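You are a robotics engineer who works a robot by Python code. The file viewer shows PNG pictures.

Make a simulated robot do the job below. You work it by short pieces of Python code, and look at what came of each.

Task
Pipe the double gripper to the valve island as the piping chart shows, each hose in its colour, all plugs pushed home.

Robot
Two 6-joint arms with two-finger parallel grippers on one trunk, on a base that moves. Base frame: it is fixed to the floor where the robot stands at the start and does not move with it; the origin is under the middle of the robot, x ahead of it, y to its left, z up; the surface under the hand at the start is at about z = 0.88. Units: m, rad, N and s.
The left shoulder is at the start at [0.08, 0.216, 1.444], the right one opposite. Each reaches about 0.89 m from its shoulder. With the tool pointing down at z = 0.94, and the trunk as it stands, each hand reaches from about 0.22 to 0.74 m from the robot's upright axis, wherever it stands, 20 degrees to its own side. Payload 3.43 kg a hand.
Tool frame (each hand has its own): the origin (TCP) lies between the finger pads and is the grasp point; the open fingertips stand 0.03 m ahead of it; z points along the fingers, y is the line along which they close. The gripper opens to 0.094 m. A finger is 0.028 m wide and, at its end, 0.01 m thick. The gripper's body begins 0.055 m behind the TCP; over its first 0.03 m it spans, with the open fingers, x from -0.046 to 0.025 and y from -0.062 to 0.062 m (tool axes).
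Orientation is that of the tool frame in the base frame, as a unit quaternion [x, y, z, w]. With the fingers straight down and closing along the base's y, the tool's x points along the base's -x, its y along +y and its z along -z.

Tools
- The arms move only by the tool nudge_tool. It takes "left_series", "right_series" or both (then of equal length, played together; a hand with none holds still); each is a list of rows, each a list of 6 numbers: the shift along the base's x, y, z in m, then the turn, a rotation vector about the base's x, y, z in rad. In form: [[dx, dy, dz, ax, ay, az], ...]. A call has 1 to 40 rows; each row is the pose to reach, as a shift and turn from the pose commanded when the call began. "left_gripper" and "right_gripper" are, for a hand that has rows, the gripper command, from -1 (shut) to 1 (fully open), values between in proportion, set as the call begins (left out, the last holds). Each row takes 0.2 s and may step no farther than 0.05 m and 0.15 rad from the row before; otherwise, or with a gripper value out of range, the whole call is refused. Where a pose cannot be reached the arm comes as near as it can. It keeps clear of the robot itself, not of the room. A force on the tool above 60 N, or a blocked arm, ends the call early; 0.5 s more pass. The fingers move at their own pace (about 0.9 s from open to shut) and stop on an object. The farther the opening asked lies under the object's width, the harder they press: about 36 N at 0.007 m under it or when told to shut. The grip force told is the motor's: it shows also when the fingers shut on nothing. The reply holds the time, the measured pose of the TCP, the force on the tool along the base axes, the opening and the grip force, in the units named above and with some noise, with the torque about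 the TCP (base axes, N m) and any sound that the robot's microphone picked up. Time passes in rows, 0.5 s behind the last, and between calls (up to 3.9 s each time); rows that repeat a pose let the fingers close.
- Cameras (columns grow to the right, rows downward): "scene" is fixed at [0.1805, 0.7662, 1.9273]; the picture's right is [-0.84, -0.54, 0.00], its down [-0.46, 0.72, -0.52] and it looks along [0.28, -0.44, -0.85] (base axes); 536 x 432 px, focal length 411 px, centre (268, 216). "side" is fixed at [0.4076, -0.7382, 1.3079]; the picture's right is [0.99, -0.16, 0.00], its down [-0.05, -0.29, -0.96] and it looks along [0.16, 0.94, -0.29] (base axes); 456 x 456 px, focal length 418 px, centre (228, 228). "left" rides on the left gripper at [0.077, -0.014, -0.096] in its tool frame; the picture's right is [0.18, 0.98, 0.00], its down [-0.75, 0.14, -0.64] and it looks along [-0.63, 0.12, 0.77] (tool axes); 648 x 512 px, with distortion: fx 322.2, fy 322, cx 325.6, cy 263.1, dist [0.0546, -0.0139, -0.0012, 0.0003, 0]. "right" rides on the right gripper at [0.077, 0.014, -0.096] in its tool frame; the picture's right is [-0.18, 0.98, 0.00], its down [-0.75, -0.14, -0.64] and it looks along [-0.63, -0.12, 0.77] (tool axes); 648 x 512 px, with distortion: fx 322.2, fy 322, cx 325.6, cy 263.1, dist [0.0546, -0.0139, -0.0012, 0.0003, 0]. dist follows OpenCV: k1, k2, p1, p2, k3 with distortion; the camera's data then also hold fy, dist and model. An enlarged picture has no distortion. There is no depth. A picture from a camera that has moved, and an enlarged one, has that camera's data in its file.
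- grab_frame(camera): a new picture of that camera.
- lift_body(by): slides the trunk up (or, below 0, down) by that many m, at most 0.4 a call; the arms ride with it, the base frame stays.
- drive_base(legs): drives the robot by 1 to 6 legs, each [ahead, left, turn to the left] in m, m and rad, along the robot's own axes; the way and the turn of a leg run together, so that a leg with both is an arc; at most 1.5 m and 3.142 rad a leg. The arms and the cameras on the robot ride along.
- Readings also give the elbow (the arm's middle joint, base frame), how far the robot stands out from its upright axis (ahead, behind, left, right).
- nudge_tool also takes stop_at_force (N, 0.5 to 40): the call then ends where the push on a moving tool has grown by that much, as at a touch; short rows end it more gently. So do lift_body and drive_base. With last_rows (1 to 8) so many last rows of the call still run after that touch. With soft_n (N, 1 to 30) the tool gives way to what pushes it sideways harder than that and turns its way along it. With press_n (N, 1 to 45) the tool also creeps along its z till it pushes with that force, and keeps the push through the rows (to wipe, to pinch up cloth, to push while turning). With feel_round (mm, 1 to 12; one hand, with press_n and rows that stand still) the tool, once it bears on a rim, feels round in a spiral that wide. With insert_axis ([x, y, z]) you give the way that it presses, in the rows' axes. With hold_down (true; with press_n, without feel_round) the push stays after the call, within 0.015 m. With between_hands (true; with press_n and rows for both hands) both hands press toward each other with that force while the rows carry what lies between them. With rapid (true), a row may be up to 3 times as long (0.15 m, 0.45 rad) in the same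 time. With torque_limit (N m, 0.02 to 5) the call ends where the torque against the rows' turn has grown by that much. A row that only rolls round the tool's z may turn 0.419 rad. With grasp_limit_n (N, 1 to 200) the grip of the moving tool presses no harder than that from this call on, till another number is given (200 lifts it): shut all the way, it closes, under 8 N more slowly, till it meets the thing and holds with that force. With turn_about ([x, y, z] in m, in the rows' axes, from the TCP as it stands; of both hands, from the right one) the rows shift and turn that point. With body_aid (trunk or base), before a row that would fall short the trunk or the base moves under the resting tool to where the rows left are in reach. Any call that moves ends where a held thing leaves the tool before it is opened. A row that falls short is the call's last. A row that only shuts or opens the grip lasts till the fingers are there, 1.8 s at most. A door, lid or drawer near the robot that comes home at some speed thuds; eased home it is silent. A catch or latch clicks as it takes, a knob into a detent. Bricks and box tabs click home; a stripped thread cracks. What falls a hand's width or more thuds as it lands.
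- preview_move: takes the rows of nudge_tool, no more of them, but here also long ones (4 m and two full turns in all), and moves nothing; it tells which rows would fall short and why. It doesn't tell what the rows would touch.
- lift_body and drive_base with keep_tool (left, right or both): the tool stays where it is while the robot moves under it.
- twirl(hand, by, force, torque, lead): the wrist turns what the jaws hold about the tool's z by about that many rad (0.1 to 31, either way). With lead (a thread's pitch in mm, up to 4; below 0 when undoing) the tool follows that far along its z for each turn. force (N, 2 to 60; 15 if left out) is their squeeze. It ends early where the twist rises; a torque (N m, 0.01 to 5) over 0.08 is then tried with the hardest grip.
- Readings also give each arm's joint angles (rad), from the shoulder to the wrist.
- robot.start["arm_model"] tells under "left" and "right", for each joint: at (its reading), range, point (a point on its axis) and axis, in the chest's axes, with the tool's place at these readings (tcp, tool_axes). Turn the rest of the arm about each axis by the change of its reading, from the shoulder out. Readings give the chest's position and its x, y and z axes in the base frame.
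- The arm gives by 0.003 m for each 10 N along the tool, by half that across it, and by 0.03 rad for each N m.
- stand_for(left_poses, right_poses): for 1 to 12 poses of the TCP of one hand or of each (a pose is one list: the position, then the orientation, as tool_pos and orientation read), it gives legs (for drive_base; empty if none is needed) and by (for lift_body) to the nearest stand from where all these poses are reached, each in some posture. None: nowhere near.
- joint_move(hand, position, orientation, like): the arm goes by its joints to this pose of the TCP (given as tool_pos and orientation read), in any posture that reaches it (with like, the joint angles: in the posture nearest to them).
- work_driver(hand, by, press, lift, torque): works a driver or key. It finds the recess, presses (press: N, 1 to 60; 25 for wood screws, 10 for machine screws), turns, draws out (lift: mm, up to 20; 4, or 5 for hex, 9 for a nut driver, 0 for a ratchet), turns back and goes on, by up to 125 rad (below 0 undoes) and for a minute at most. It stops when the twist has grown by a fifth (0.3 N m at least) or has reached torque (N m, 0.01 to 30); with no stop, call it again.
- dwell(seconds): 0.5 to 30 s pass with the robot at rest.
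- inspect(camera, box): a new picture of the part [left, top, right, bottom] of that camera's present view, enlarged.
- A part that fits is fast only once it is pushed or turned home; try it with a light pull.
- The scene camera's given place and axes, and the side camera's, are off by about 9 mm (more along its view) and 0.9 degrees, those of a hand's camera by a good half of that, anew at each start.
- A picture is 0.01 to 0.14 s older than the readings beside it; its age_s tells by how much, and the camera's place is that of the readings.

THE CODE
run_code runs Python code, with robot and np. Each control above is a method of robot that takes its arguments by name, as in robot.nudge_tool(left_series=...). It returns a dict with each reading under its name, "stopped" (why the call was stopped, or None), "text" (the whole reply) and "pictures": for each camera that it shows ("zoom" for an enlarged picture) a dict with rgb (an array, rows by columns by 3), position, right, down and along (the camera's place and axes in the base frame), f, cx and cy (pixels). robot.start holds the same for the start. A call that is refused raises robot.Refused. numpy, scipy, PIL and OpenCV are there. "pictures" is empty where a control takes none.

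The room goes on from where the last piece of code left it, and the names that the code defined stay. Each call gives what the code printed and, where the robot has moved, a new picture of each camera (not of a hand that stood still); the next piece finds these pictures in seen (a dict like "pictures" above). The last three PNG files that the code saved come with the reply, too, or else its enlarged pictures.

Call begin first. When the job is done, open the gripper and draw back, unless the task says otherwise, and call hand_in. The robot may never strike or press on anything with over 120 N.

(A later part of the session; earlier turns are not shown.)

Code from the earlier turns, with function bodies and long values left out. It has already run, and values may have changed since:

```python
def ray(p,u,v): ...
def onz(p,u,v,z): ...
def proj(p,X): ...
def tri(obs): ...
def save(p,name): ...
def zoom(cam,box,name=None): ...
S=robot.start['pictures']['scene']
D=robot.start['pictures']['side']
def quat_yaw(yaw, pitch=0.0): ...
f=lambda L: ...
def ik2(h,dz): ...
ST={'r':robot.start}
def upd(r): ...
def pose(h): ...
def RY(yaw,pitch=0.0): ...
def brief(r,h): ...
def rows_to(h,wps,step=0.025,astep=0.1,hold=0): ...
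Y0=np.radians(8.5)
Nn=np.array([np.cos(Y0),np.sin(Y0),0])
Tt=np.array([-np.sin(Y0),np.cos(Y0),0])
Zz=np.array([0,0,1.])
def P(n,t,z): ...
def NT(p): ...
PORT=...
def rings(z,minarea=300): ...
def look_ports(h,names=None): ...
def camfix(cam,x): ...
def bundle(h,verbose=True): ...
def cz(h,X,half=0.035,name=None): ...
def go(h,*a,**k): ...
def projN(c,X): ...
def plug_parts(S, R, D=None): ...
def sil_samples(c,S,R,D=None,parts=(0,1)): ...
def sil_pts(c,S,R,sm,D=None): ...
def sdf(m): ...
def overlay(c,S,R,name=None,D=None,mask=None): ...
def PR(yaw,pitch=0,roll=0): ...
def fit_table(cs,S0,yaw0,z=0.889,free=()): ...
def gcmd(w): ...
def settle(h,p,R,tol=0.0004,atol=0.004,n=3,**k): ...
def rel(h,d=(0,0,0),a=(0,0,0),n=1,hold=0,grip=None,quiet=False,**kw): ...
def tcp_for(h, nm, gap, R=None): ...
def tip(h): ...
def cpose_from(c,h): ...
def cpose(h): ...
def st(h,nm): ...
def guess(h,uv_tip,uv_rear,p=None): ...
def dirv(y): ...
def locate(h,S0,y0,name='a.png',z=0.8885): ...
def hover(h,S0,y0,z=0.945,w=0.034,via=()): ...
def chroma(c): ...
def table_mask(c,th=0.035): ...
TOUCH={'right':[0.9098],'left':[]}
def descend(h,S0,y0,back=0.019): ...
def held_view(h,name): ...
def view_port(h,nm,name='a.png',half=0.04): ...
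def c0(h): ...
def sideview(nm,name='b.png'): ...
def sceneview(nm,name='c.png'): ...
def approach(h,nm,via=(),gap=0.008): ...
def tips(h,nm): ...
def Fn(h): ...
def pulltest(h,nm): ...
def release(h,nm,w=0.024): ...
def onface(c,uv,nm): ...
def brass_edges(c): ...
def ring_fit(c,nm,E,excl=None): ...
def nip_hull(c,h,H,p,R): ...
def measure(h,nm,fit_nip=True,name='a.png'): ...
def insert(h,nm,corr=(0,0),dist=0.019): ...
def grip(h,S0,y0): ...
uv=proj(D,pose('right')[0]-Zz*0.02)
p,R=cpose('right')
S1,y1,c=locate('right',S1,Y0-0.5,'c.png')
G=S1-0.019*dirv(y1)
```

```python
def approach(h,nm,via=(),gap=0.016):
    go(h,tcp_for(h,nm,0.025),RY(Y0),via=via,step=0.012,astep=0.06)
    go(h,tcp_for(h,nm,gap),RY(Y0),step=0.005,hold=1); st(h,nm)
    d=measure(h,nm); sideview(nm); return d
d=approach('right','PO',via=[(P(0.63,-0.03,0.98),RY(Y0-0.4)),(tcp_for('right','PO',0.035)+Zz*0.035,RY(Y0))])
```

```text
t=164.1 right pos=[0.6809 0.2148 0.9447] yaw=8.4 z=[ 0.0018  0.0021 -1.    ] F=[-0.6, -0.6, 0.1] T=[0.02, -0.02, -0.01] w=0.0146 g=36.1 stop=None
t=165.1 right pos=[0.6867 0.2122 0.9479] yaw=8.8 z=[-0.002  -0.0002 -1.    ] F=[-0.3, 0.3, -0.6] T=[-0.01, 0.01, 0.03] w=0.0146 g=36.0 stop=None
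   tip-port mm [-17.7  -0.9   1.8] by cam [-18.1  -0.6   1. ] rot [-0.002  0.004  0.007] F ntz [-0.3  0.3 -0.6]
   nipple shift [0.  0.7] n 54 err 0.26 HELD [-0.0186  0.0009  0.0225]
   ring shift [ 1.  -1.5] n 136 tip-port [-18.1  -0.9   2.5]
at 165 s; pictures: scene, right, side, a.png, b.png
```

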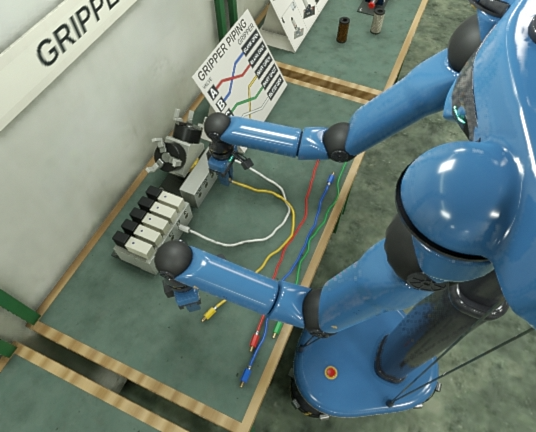

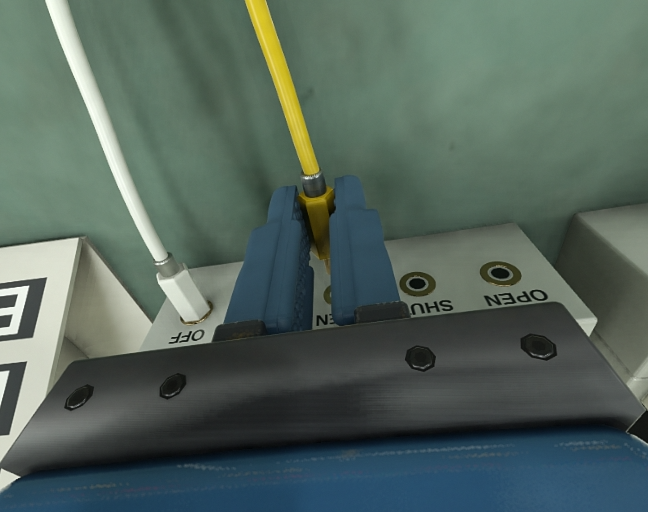

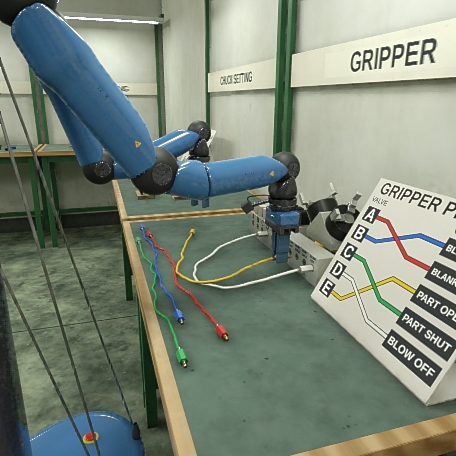

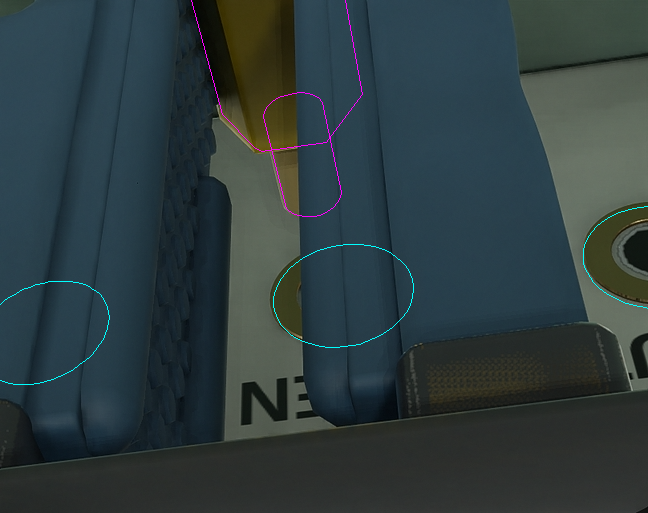

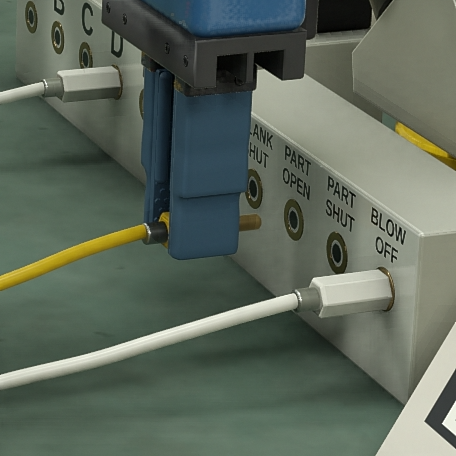

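```python
def finish(h,nm,d,zb=0.0,gap=0.005):
    for i in range(3):
        rel(h,Nn*(-d[0]-gap)-Tt*d[1]-Zz*(d[2]-zb),n=3,hold=1,quiet=True)
        d=measure(h,nm,fit_nip=False,name='b.png')
        if abs(d[1])<0.0011 and abs(d[2]-zb)<0.0015: break
    else: print('not aligned'); return False
    ok=insert(h,nm,corr=(-d[1]*0.6,-(d[2]-zb)*0.5),dist=-d[0]+0.0145); print('snap',ok)
    if ok and pulltest(h,nm): release(h,nm); return True
    return False
finish('right','PO',d,zb=0.0007)
```

```text
ring shift [-0.5 -0.6] n 192 tip-port [-4.4 -0.   0.4]
   tip-port mm [ 8.3 -0.2 -1. ] by cam [ 9.7  1.3 -1.3] rot [-0.004  0.012  0.005] F ntz [-1.7 -1.4  0.6]
t=171.8 right pos=[0.7192 0.2166 0.946 ] yaw=8.8 z=[-0.0219 -0.0017 -0.9998] F=[-19.1, -2.3, 4.1] T=[-0.01, 0.23, -0.12] w=0.0146 g=36.1 stop=None
   ! heard: snap
   tip-port mm [14.6 -0.6 -0.8] by cam [14.2  1.6 -0.5] rot [-0.001  0.021  0.005] F ntz [-19.2   0.5   4.1]
snap True
   tip-port mm [14.7  0.2 -1.5] by cam [13.7  0.6 -1.3] rot [ 0.002 -0.003  0.005] F ntz [ 7.8 -0.1 -2.7]
   tip-port mm [14.7  0.2 -1.7] by cam [14.9  0.6 -0.9] rot [0.002 0.002 0.006] F ntz [ 0.7  0.8 -1.5]
pull 7.8 moved 0.2 ok True
t=177.6 right pos=[0.7107 0.2165 0.985 ] yaw=8.7 z=[-0.0041  0.0017 -1.    ] F=[-0.3, -0.6, 0.2] T=[0.01, 0.01, 0.02] w=0.0235 g=0.1 stop=None
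at 178 s; pictures: scene, right, side, b.png, a.png
```

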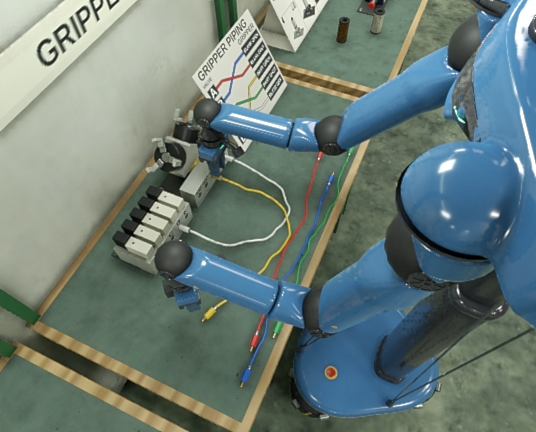

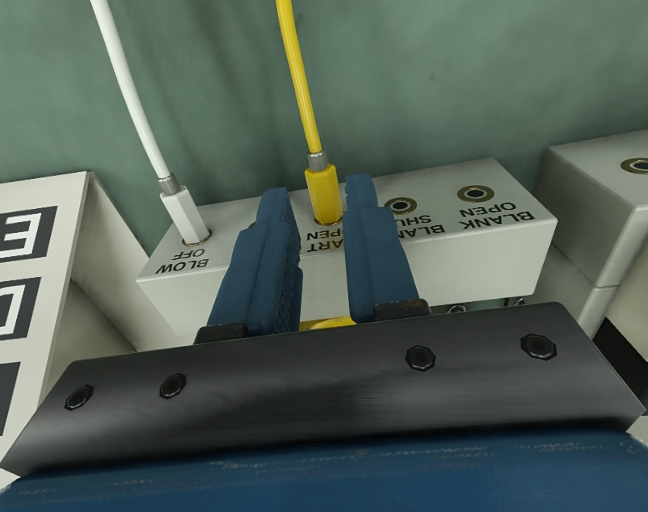

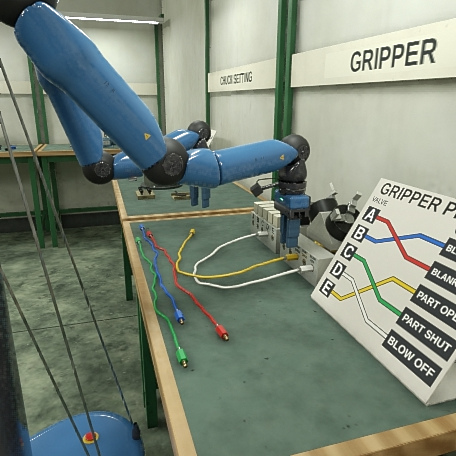

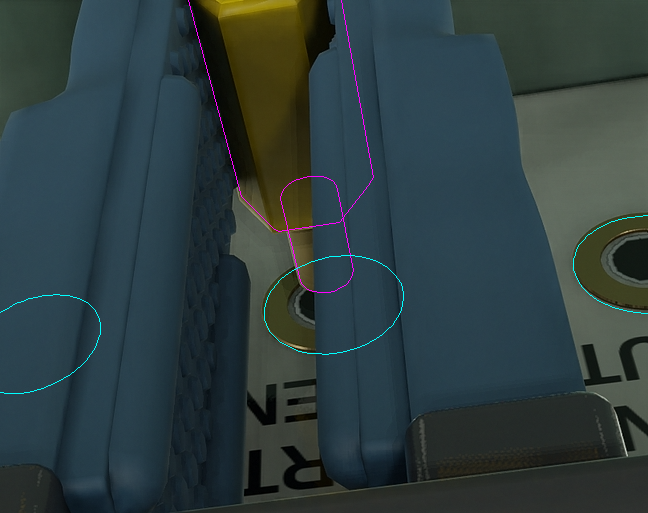

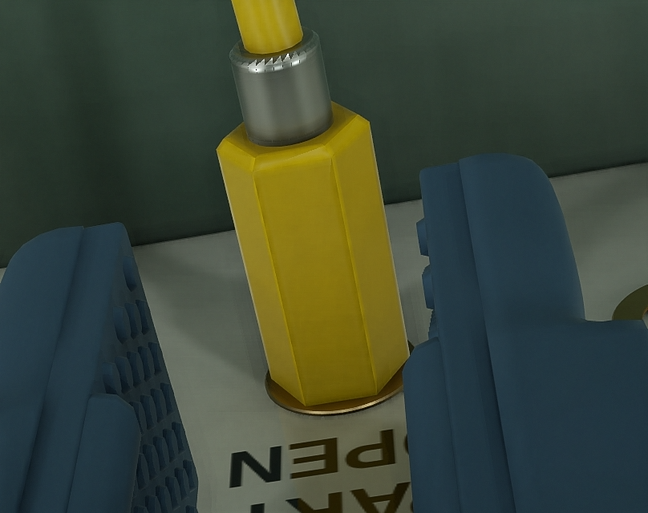

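```python
for k in ('BO','BS','PO','PS'): PORT[k]=PORT[k]+Tt*0.0003-Zz*0.0008
r=go('right',P(0.50,-0.09,0.97),RY(Y0-1.3),via=[(P(0.68,0.08,0.995),RY(Y0))],grip=gcmd(0.034))
S1,y1=guess(None,(203,321),(215,308),p=S); print(S1,np.degrees(y1))
hover('left',S1+[0,0.015,0],y1,z=0.96)
save(c0('left'),'a.png')
```

```text
t=181.2 right pos=[ 0.5084 -0.0137  0.9698] yaw=-66.0 z=[-0.0034  0.0022 -1.    ] F=[0.5, 0.6, -0.4] T=[0.02, -0.04, -0.02] w=0.0335 g=0.0 stop=None
[0.4919 0.5709 0.8885] 82.87803674010146
t=183.3 left pos=[0.4899 0.5669 0.9601] yaw=83.0 z=[-0.0041  0.0017 -1.    ] F=[-0.4, 0.3, 0.1] T=[0.02, 0.0, 0.02] w=0.0339 g=0.0 stop=None
at 183 s; pictures: scene, right, left, side, a.png
```

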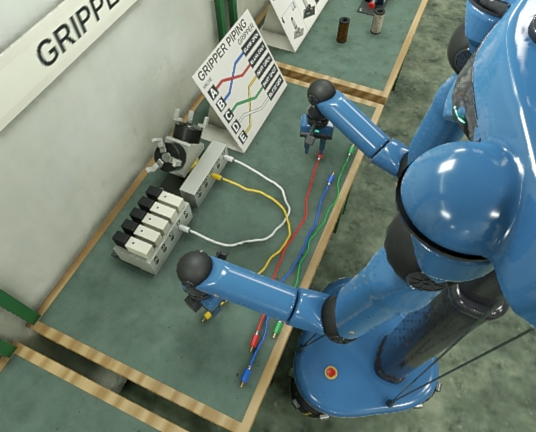

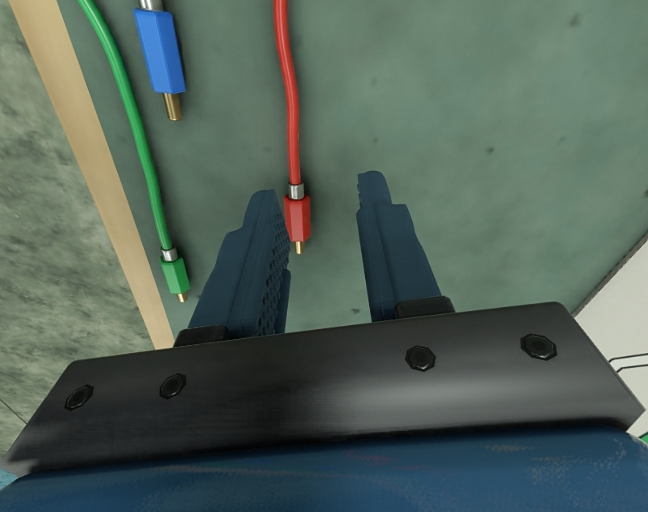

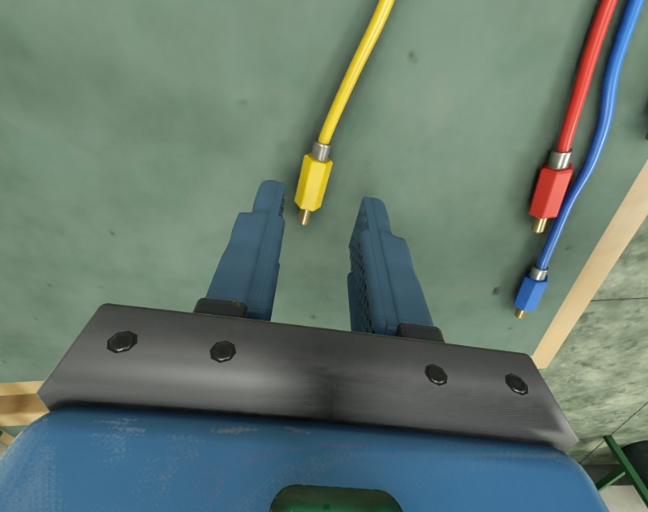

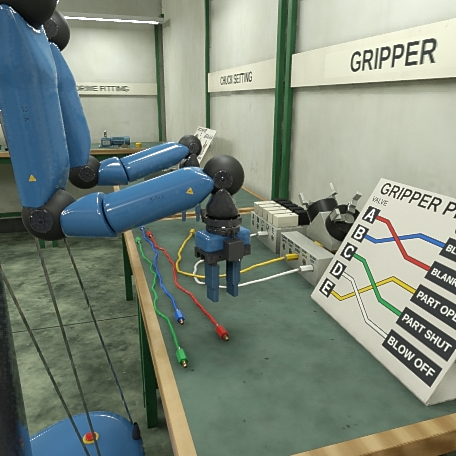

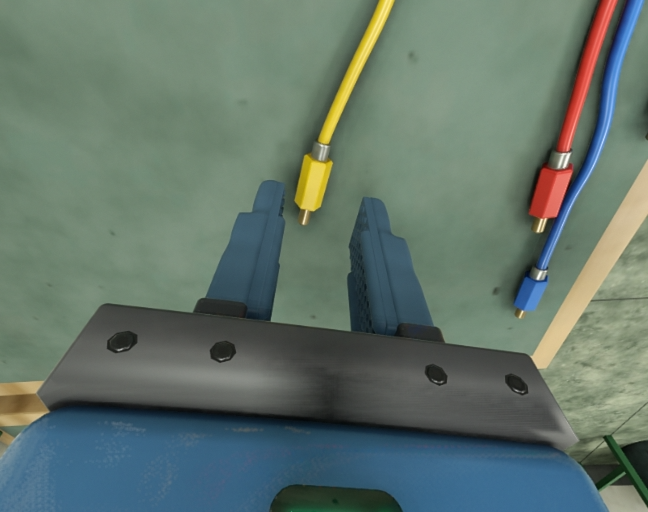

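```python
def descend(h,S0,y0,back=0.019):
    G=S0-back*dirv(y0)
    go(h,[*G[:2],0.917],RY(y0),step=0.01,hold=1,quiet=True)
    r=rel(h,(0,0,-0.011),n=11,stop_at_force=4,quiet=True)
    TOUCH[h].append(pose(h)[0][2])
    rel(h,(0,0,0.0007),hold=1)
    return G
S1,y1=guess('left',(304,224),(320,155))
S1,y1,c=locate('left',S1,y1,'c.png')
descend('left',S1,y1); grip('left',S1,y1)
```

```text
plug [0.4991 0.5874 0.8885] [0.5805 0.5072 0.8885] yaw 80.4 roll 0.07 err 2.1 moved mm [ 1.  -0.5  0. ]
t=187.1 left pos=[0.4953 0.5689 0.91  ] yaw=80.2 z=[ 0.0039 -0.0046 -1.    ] F=[-0.3, 1.0, 1.3] T=[0.01, -0.03, 0.02] w=0.0339 g=0.1 stop=stopped in row 10 (left hand): the force on the tool changed by as much as was asked; the commanded pose now lies on the row's line, as far along as the tool got
t=187.6 left pos=[0.4964 0.5688 0.911 ] yaw=80.2 z=[ 0.0039 -0.0046 -1.    ] F=[-0.9, 0.2, -1.0] T=[0.0, -0.03, 0.0] w=0.0339 g=0.1 stop=None
plug [0.499  0.586  0.8885] [0.5801 0.5058 0.8885] yaw 80.2 roll 0.1 err 2.18 moved mm [-0.1 -1.5  0. ]
in tool [-0.0186  0.0015  0.0219] -> [-0.019   0.0015  0.0225] yaw diff -0.2
t=189.2 left pos=[0.4966 0.5677 0.9113] yaw=80.2 z=[ 0.0039 -0.0046 -1.    ] F=[-0.1, 0.3, 1.9] T=[-0.01, 0.01, -0.02] w=0.0147 g=36.4 stop=None
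t=190.4 left pos=[0.4954 0.5679 0.9477] yaw=80.2 z=[ 0.0039 -0.0046 -1.    ] F=[1.0, 0.0, 0.0] T=[-0.02, 0.0, -0.01] w=0.0147 g=36.3 stop=None
at 190 s; pictures: scene, left, side, c.png, a.png, b.png
```

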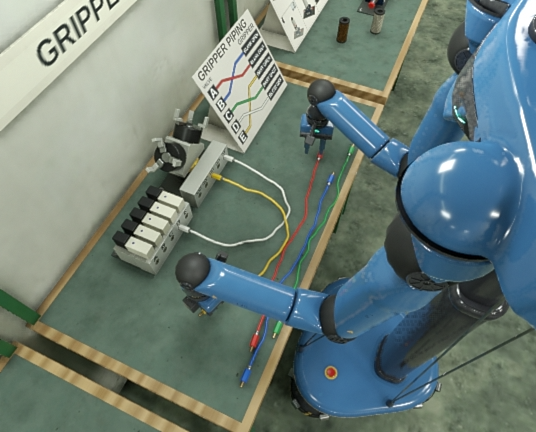

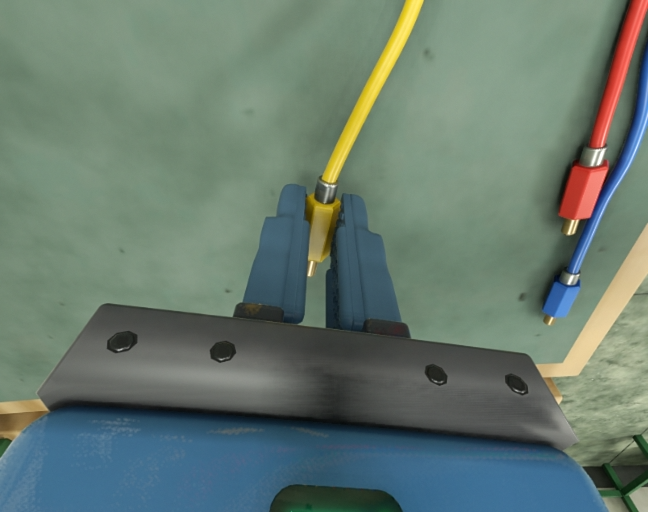

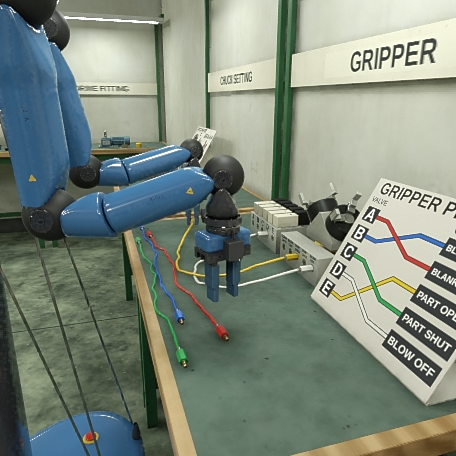

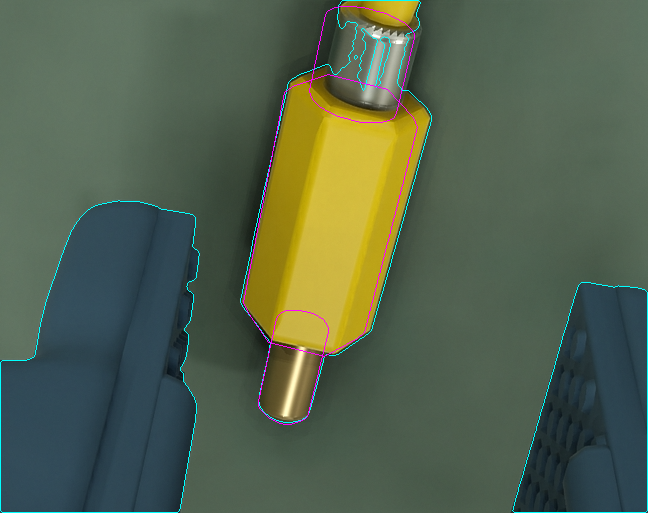

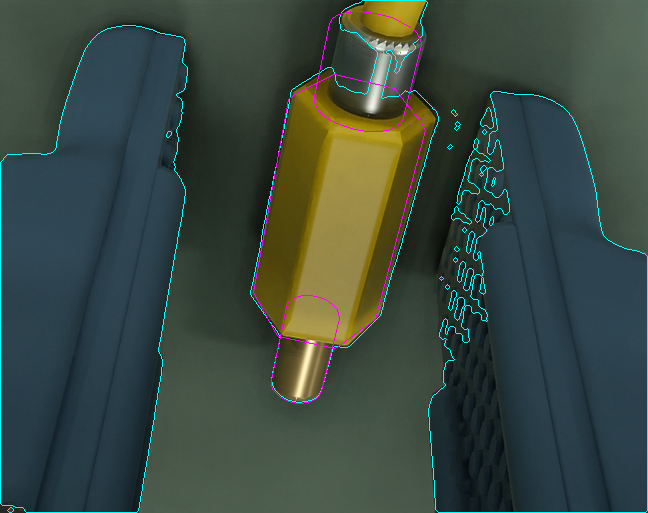

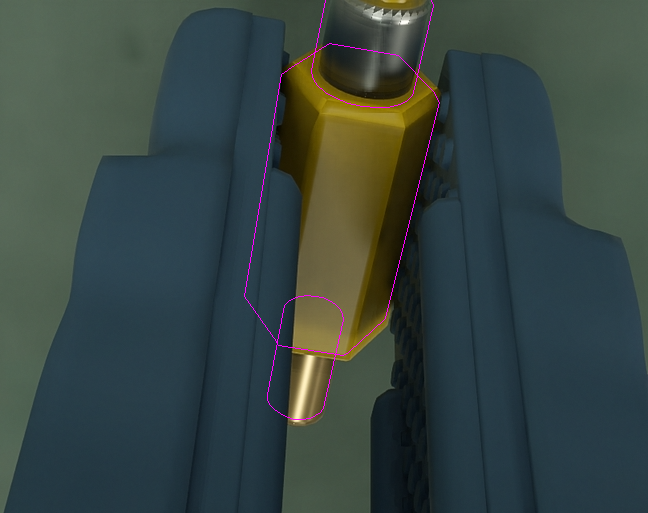

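```python
go('left',P(0.66,0.38,1.0),RY(Y0+0.5),via=[(P(0.60,0.48,0.995),RY(Y0+1.1))],step=0.012,astep=0.06)
d=approach('left','E',via=[(tcp_for('left','E',0.028)+Zz*0.045,RY(Y0))])
```

```text
t=194.0 left pos=[0.5975 0.4736 0.9986] yaw=37.4 z=[ 0.0006  0.0044 -1.    ] F=[1.0, -0.9, -0.3] T=[0.0, 0.02, 0.0] w=0.0147 g=36.0 stop=None
t=197.3 left pos=[0.6554 0.371  0.947 ] yaw=8.3 z=[ 0.0044 -0.0057 -1.    ] F=[0.3, -0.5, -0.1] T=[0.02, -0.02, -0.04] w=0.0147 g=35.9 stop=None
t=198.2 left pos=[0.6662 0.3708 0.9475] yaw=8.4 z=[-0.0001  0.002  -1.    ] F=[0.7, -0.2, 0.6] T=[-0.02, 0.04, 0.0] w=0.0147 g=36.1 stop=None
   tip-port mm [-15.9  -0.6   0.7] by cam [-14.7   0.3   0.2] rot [ 0.001  0.002 -0.004] F ntz [ 0.7 -0.3  0.6]
   nipple shift [-1.   0.2] n 80 err 0.27 HELD [-0.02   -0.0008  0.0225]
   ring shift [ 1.3 -0.5] n 159 tip-port [-13.7  -0.9   0.7]
at 198 s; pictures: scene, left, side, a.png, b.png
```

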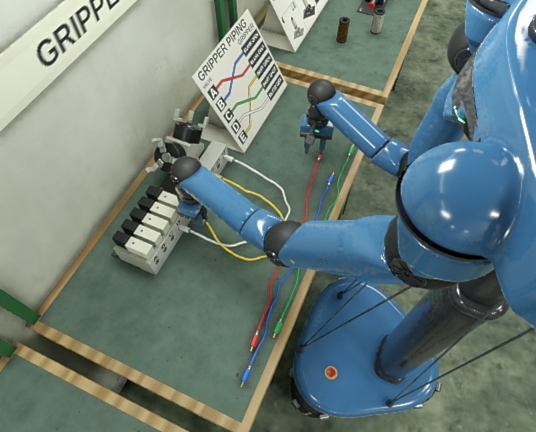

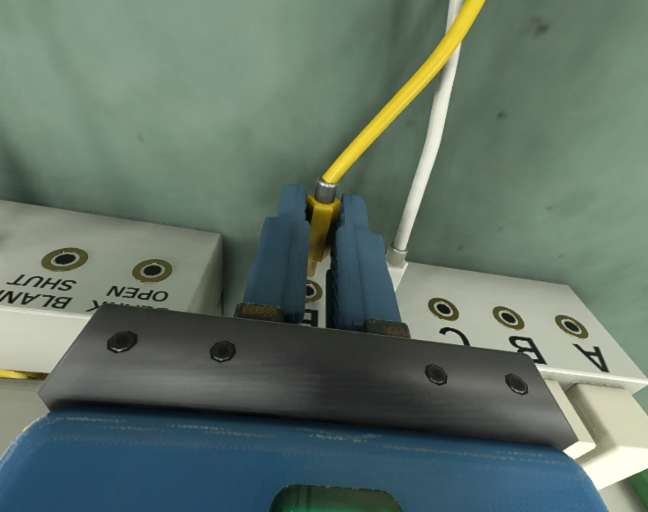

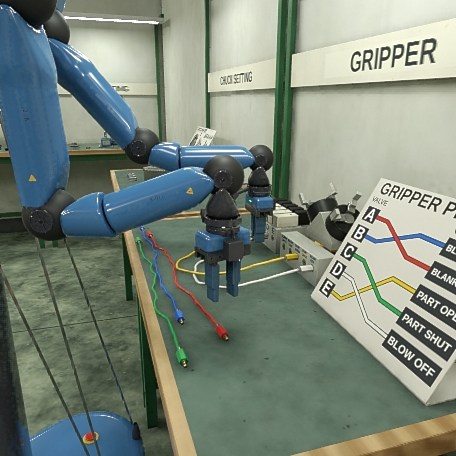

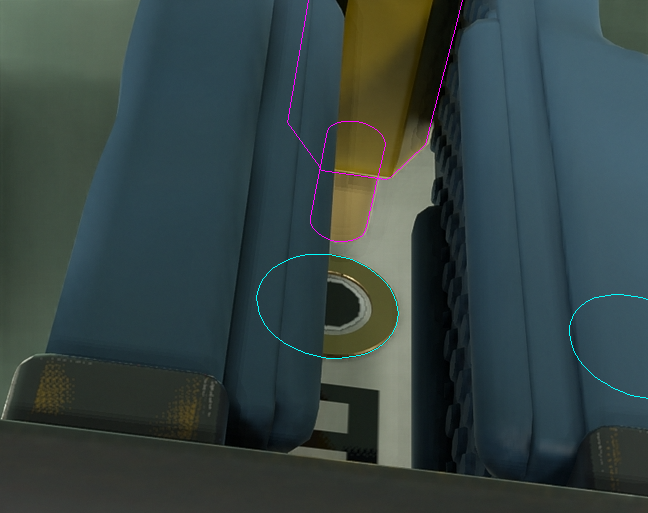

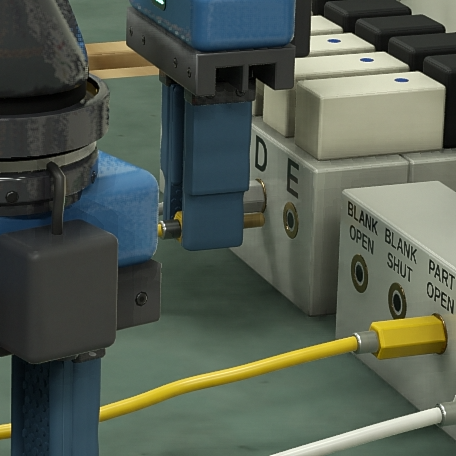

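```python
finish('left','E',d,zb=-0.0008)
```

```text
ring shift [ 0.4 -0.2] n 116 tip-port [-5.9 -0.3 -0. ]
   tip-port mm [ 9.5  0.  -1.5] by cam [ 8.5 -0.7 -1.6] rot [ 0.     0.009 -0.005] F ntz [ 0.9 -0.  -0.3]
t=204.9 left pos=[0.6961 0.3761 0.9448] yaw=8.5 z=[-0.0202  0.0025 -0.9998] F=[-20.3, -2.9, 3.4] T=[-0.01, 0.28, -0.04] w=0.0147 g=36.2 stop=None
   ! heard: snap
   tip-port mm [15.   0.5 -2.7] by cam [14.8  0.1 -0.9] rot [ 0.001  0.021 -0.001] F ntz [-20.5   0.1   3.4]
snap True
   tip-port mm [14.4  1.1 -0.7] by cam [15.8  0.9 -1.8] rot [ 0.    -0.002  0.   ] F ntz [ 6.  -0.5 -2.5]
   tip-port mm [14.3  1.1 -0.7] by cam [15.4  0.6 -2.5] rot [0.001 0.    0.002] F ntz [ 3.1  0.3 -1.2]
pull 6.0 moved -0.2 ok True
t=210.6 left pos=[0.6879 0.3755 0.9868] yaw=8.6 z=[-0.0002  0.002  -1.    ] F=[-0.1, -0.4, 0.4] T=[0.01, 0.01, 0.02] w=0.0239 g=0.1 stop=None
at 211 s; pictures: scene, left, side, b.png, a.png
```

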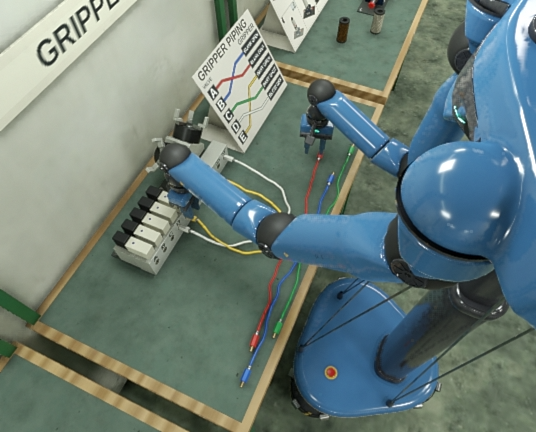

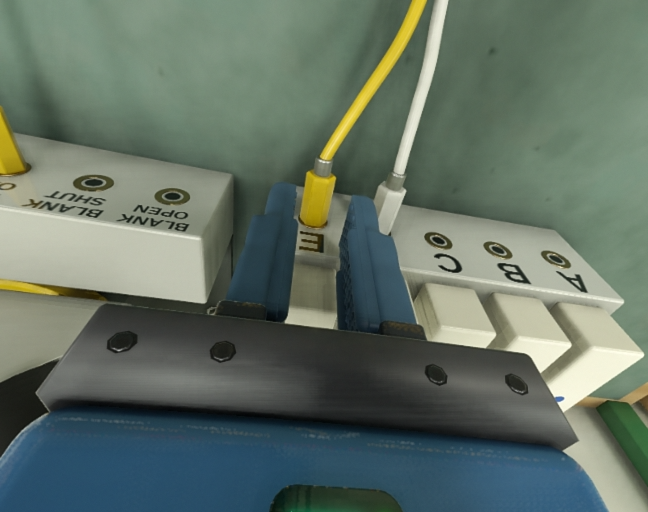

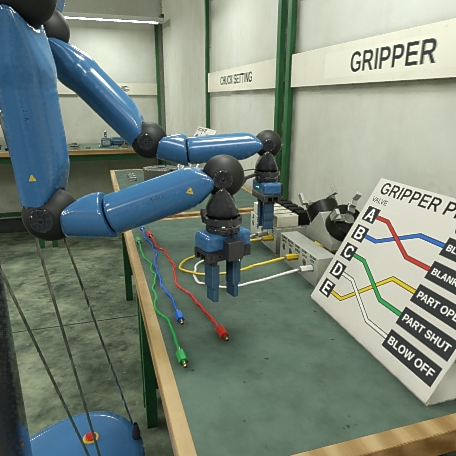

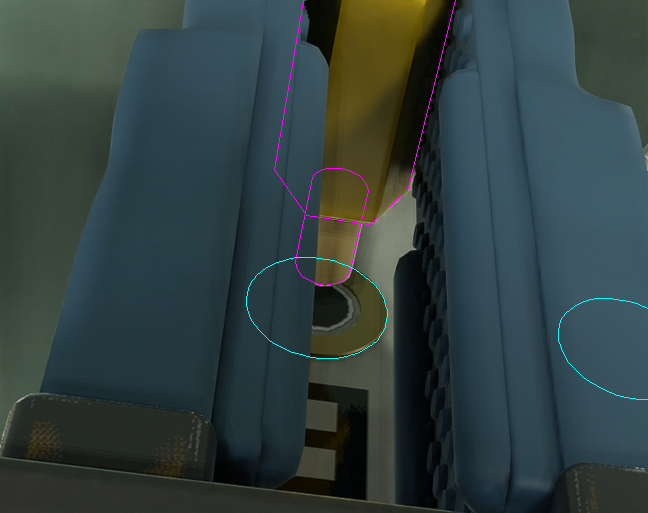

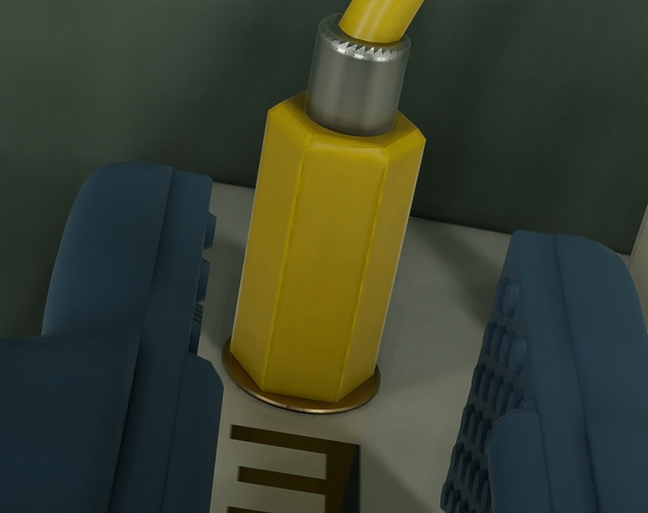

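```python
r=go('left',P(0.56,0.55,0.99),RY(Y0+1.0),via=[(P(0.69,0.30,1.0),RY(Y0))],grip=gcmd(0.030))
S1,y1=guess('right',(298,253),(296,197))
hover('right',S1,y1)
S1,y1,c=locate('right',S1,y1,'c.png')
```

```text
t=214.0 left pos=[0.473  0.6286 0.9896] yaw=65.9 z=[-0.0012 -0.0055 -1.    ] F=[-0.3, 0.5, -0.7] T=[-0.01, 0.03, -0.01] w=0.0298 g=0.1 stop=None
t=215.3 right pos=[ 0.5032 -0.0514  0.9441] yaw=-77.8 z=[-0.0013 -0.0016 -1.    ] F=[0.6, 0.6, -0.2] T=[-0.01, 0.01, 0.0] w=0.0335 g=0.1 stop=None
plug [ 0.506  -0.0694  0.8885] [ 0.4902 -0.1434  0.8885] yaw -77.3 roll -0.1 err 1.71 moved mm [-0.8  1.1  0. ]
at 215 s; pictures: scene, right, left, side, c.png
```

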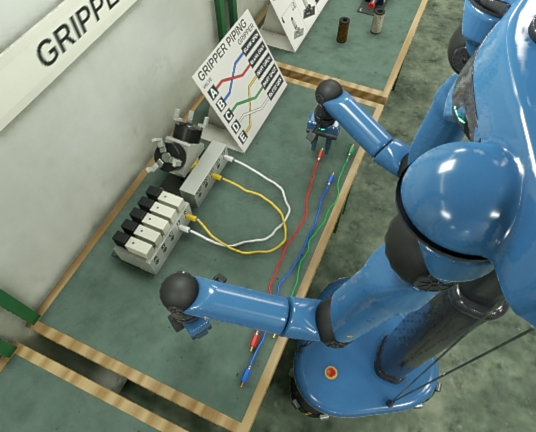

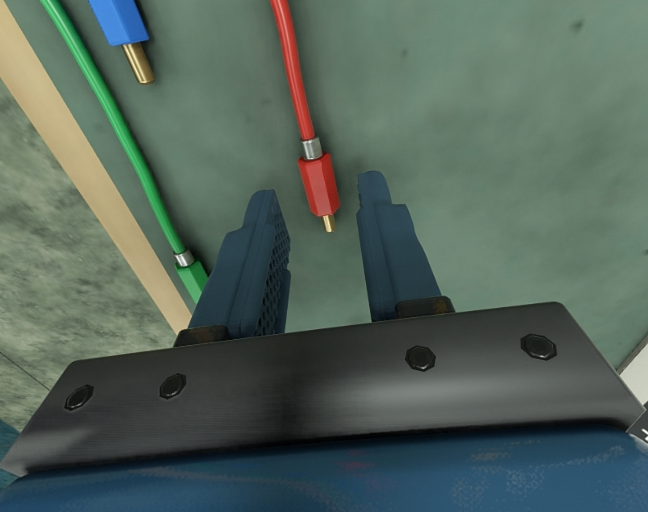

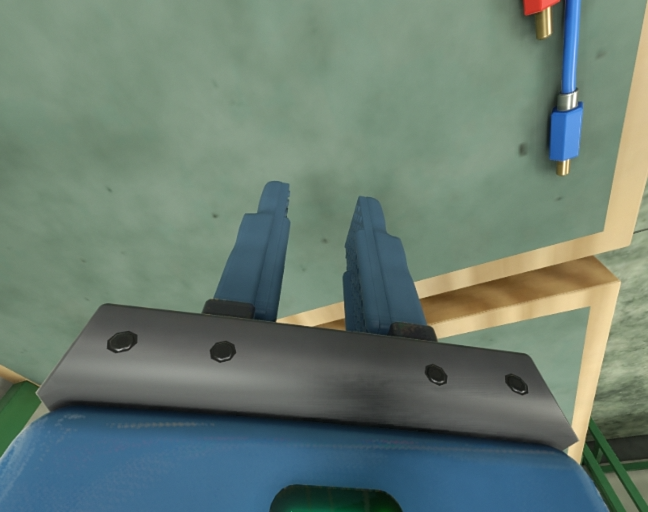

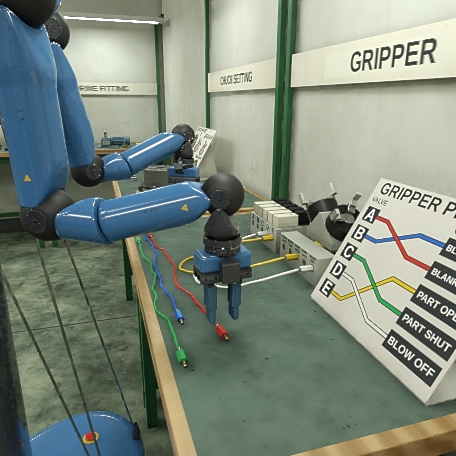

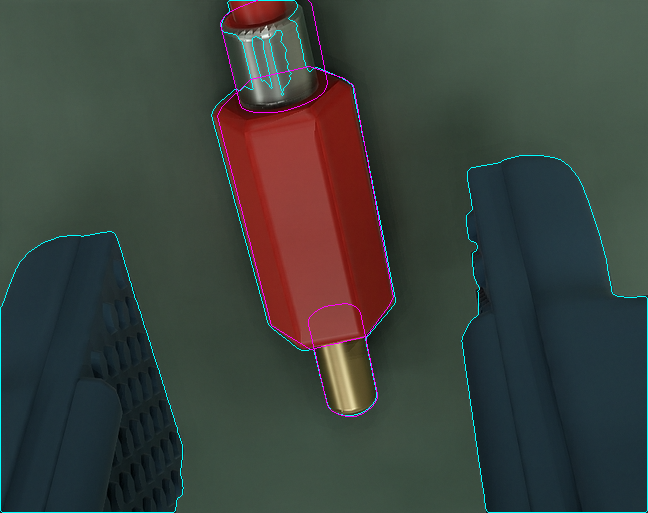

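```python
descend('right',S1,y1); grip('right',S1,y1)
if 0.012<ST['r']['right_width']<0.017:
    r=go('right',P(0.655,0.0,0.995),RY(Y0-0.45),via=[(P(0.56,-0.11,0.98),RY(Y0-1.1))],step=0.012,astep=0.06)
    held_view('right','c.png')
```

```text
t=219.1 right pos=[ 0.5037 -0.0519  0.9109] yaw=-77.3 z=[-0.0012 -0.0016 -1.    ] F=[-0.5, 0.7, 0.1] T=[0.01, -0.05, -0.03] w=0.0338 g=0.1 stop=stopped in row 11 (right hand): the force on the tool changed by as much as was asked; the commanded pose now lies on the row's line, as far along as the tool got
t=219.6 right pos=[ 0.5018 -0.0522  0.911 ] yaw=-77.3 z=[-0.0012 -0.0016 -1.    ] F=[0.2, -0.7, -0.3] T=[0.02, -0.03, 0.01] w=0.0338 g=0.1 stop=None
plug [ 0.5077 -0.0689  0.8885] [ 0.492  -0.1432  0.8885] yaw -77.0 roll -0.12 err 1.51 moved mm [1.7 0.4 0. ]
in tool [-0.0184  0.0022  0.0231] -> [-0.0179  0.0022  0.0225] yaw diff 0.2
t=221.2 right pos=[ 0.5016 -0.0523  0.9109] yaw=-77.3 z=[ 0.0053  0.0034 -1.    ] F=[-0.6, 0.7, 0.5] T=[-0.01, 0.02, -0.02] w=0.0148 g=36.2 stop=None
t=222.5 right pos=[ 0.5009 -0.0509  0.9467] yaw=-77.3 z=[ 0.0056  0.0006 -1.    ] F=[-0.2, -0.4, 0.1] T=[0.02, 0.03, 0.01] w=0.0148 g=36.2 stop=None
t=226.9 right pos=[0.6485 0.0964 0.996 ] yaw=-17.1 z=[-0.0026 -0.0037 -1.    ] F=[0.3, 0.0, 0.1] T=[-0.01, -0.02, -0.01] w=0.0148 g=35.6 stop=None
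at 227 s; pictures: scene, right, side, a.png, b.png, c.png
```

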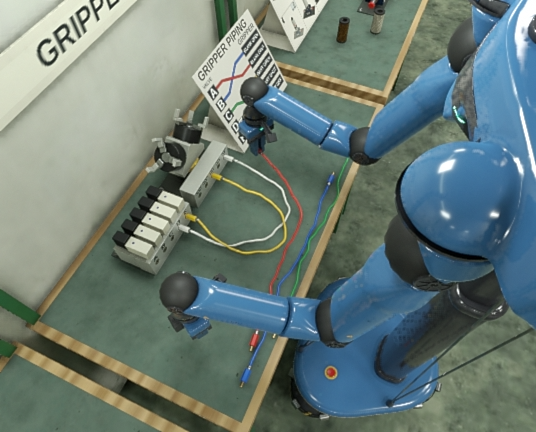

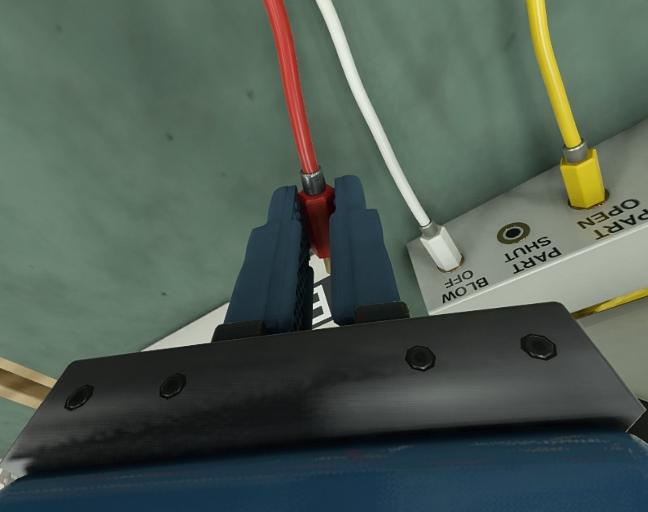

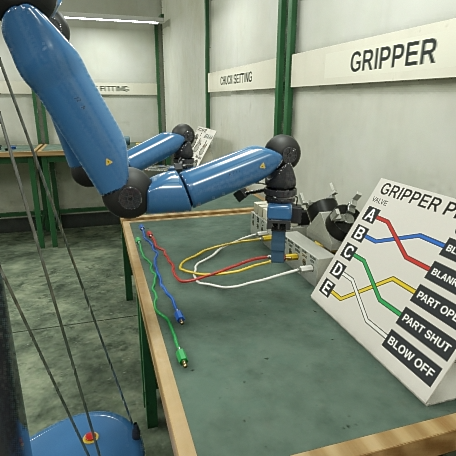

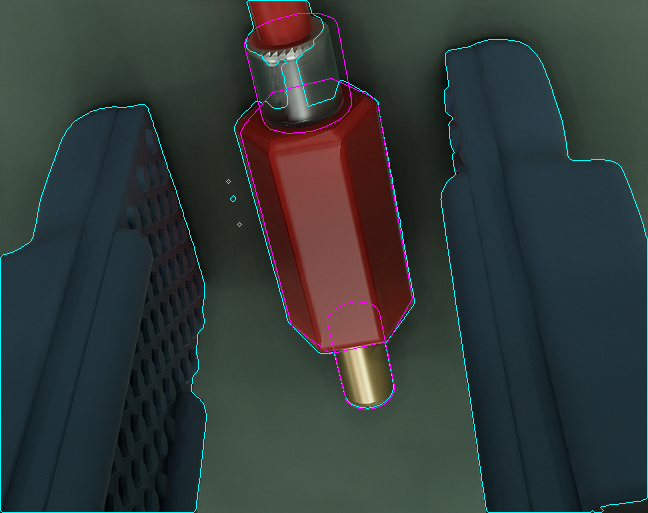

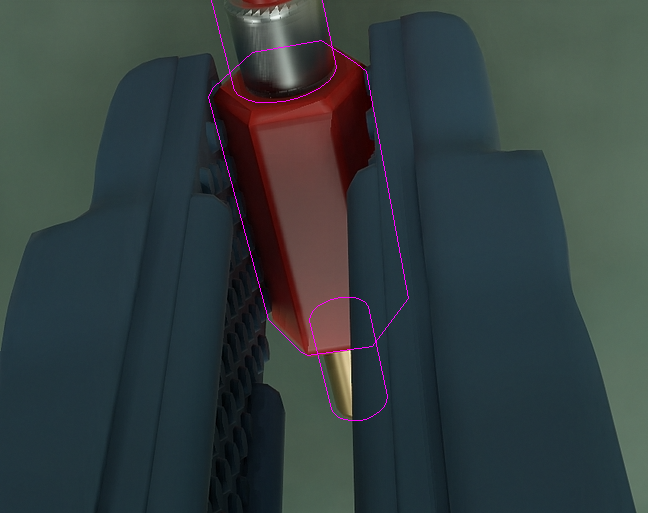

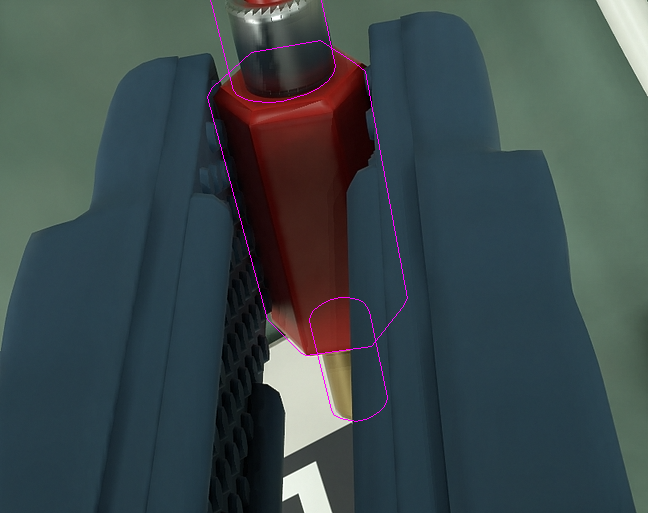

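```python
d=approach('right','BS',via=[(tcp_for('right','BS',0.028)+Zz*0.048,RY(Y0))])
```

```text
t=231.9 right pos=[0.6742 0.2507 0.9443] yaw=8.0 z=[-0.0017 -0.0041 -1.    ] F=[-0.4, 0.0, -0.3] T=[0.02, 0.03, 0.05] w=0.0148 g=36.0 stop=None
t=232.5 right pos=[0.6835 0.2541 0.9439] yaw=8.5 z=[-0.0026  0.0078 -1.    ] F=[0.3, -0.3, -0.4] T=[-0.01, 0.0, -0.03] w=0.0148 g=35.8 stop=None
   tip-port mm [-15.8   1.2  -0.9] by cam [-15.3   2.   -1.1] rot [ 0.009 -0.001  0.   ] F ntz [ 0.3 -0.3 -0.4]
   nipple shift [-0.1  0.7] n 55 err 0.26 HELD [-0.018   0.0009  0.0225]
   ring shift [ 0.8 -0.2] n 168 tip-port [-15.2   1.9  -0.9]
at 233 s; pictures: scene, right, side, a.png, b.png
```

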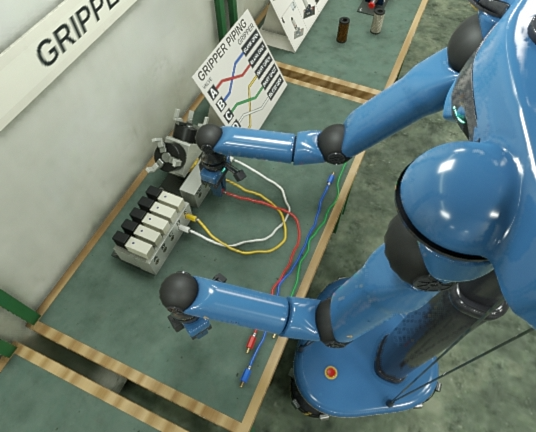

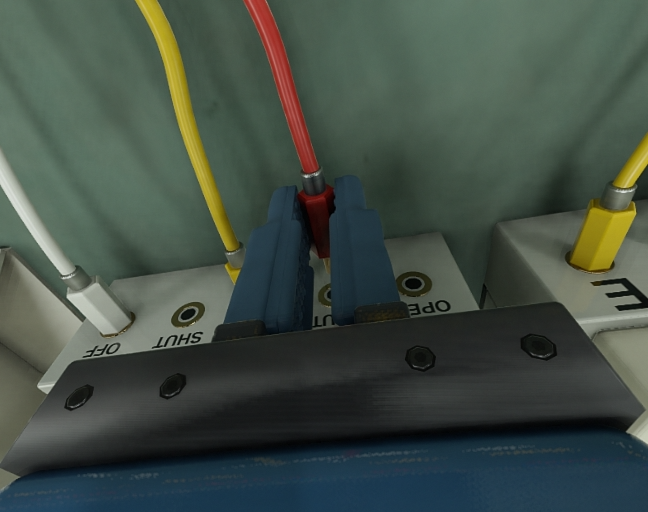

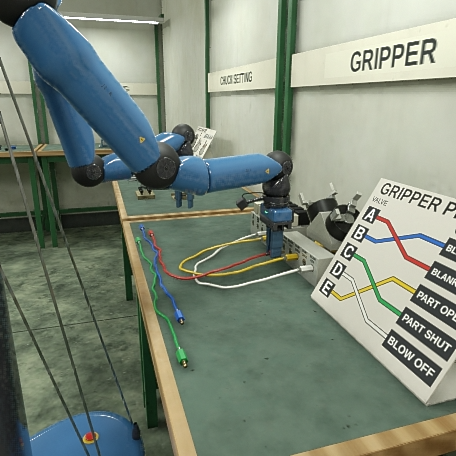

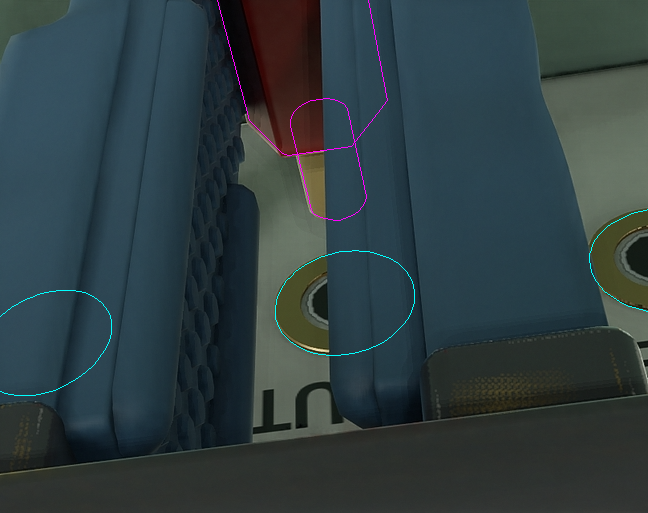

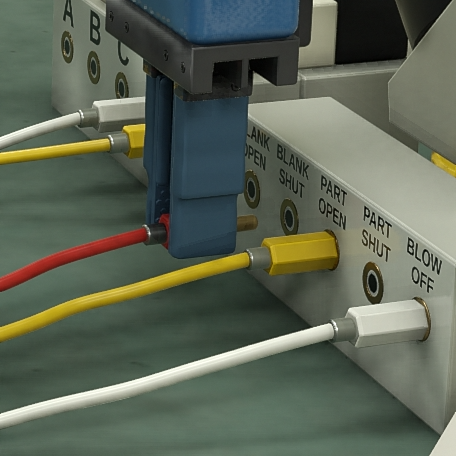

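```python
finish('right','BS',d,zb=0.0)
```

```text
ring shift [ 1.1 -0.3] n 179 tip-port [-6.  -0.6  0.3]
   tip-port mm [ 7.6  0.8 -0.5] by cam [ 7.5  1.  -0.5] rot [0.001 0.004 0.007] F ntz [-0.9 -0.6  0.3]
t=238.8 right pos=[0.7134 0.2568 0.9446] yaw=8.7 z=[-0.0161  0.0008 -0.9999] F=[-19.4, -3.7, 4.9] T=[-0.08, 0.31, -0.07] w=0.0148 g=36.0 stop=None
   ! heard: snap
   tip-port mm [13.9  0.2 -0.7] by cam [14.9  0.7  0.4] rot [0.002 0.016 0.004] F ntz [-19.7  -0.8   4.9]
snap True
   tip-port mm [14.6  0.4  1.1] by cam [14.3  0.2  1.3] rot [ 0.005 -0.009  0.003] F ntz [ 6.4 -0.3 -2.9]
   tip-port mm [14.6  0.4  1. ] by cam [14.6  0.9 -0.2] rot [ 0.004 -0.005  0.005] F ntz [ 1.5  0.3 -2.2]
pull 6.4 moved -0.1 ok True
t=243.3 right pos=[0.7059 0.2547 0.9854] yaw=8.8 z=[ 0.0015  0.0061 -1.    ] F=[-0.5, -0.4, -0.5] T=[-0.01, 0.03, 0.04] w=0.0236 g=0.0 stop=None
at 243 s; pictures: scene, right, side, b.png, a.png
```

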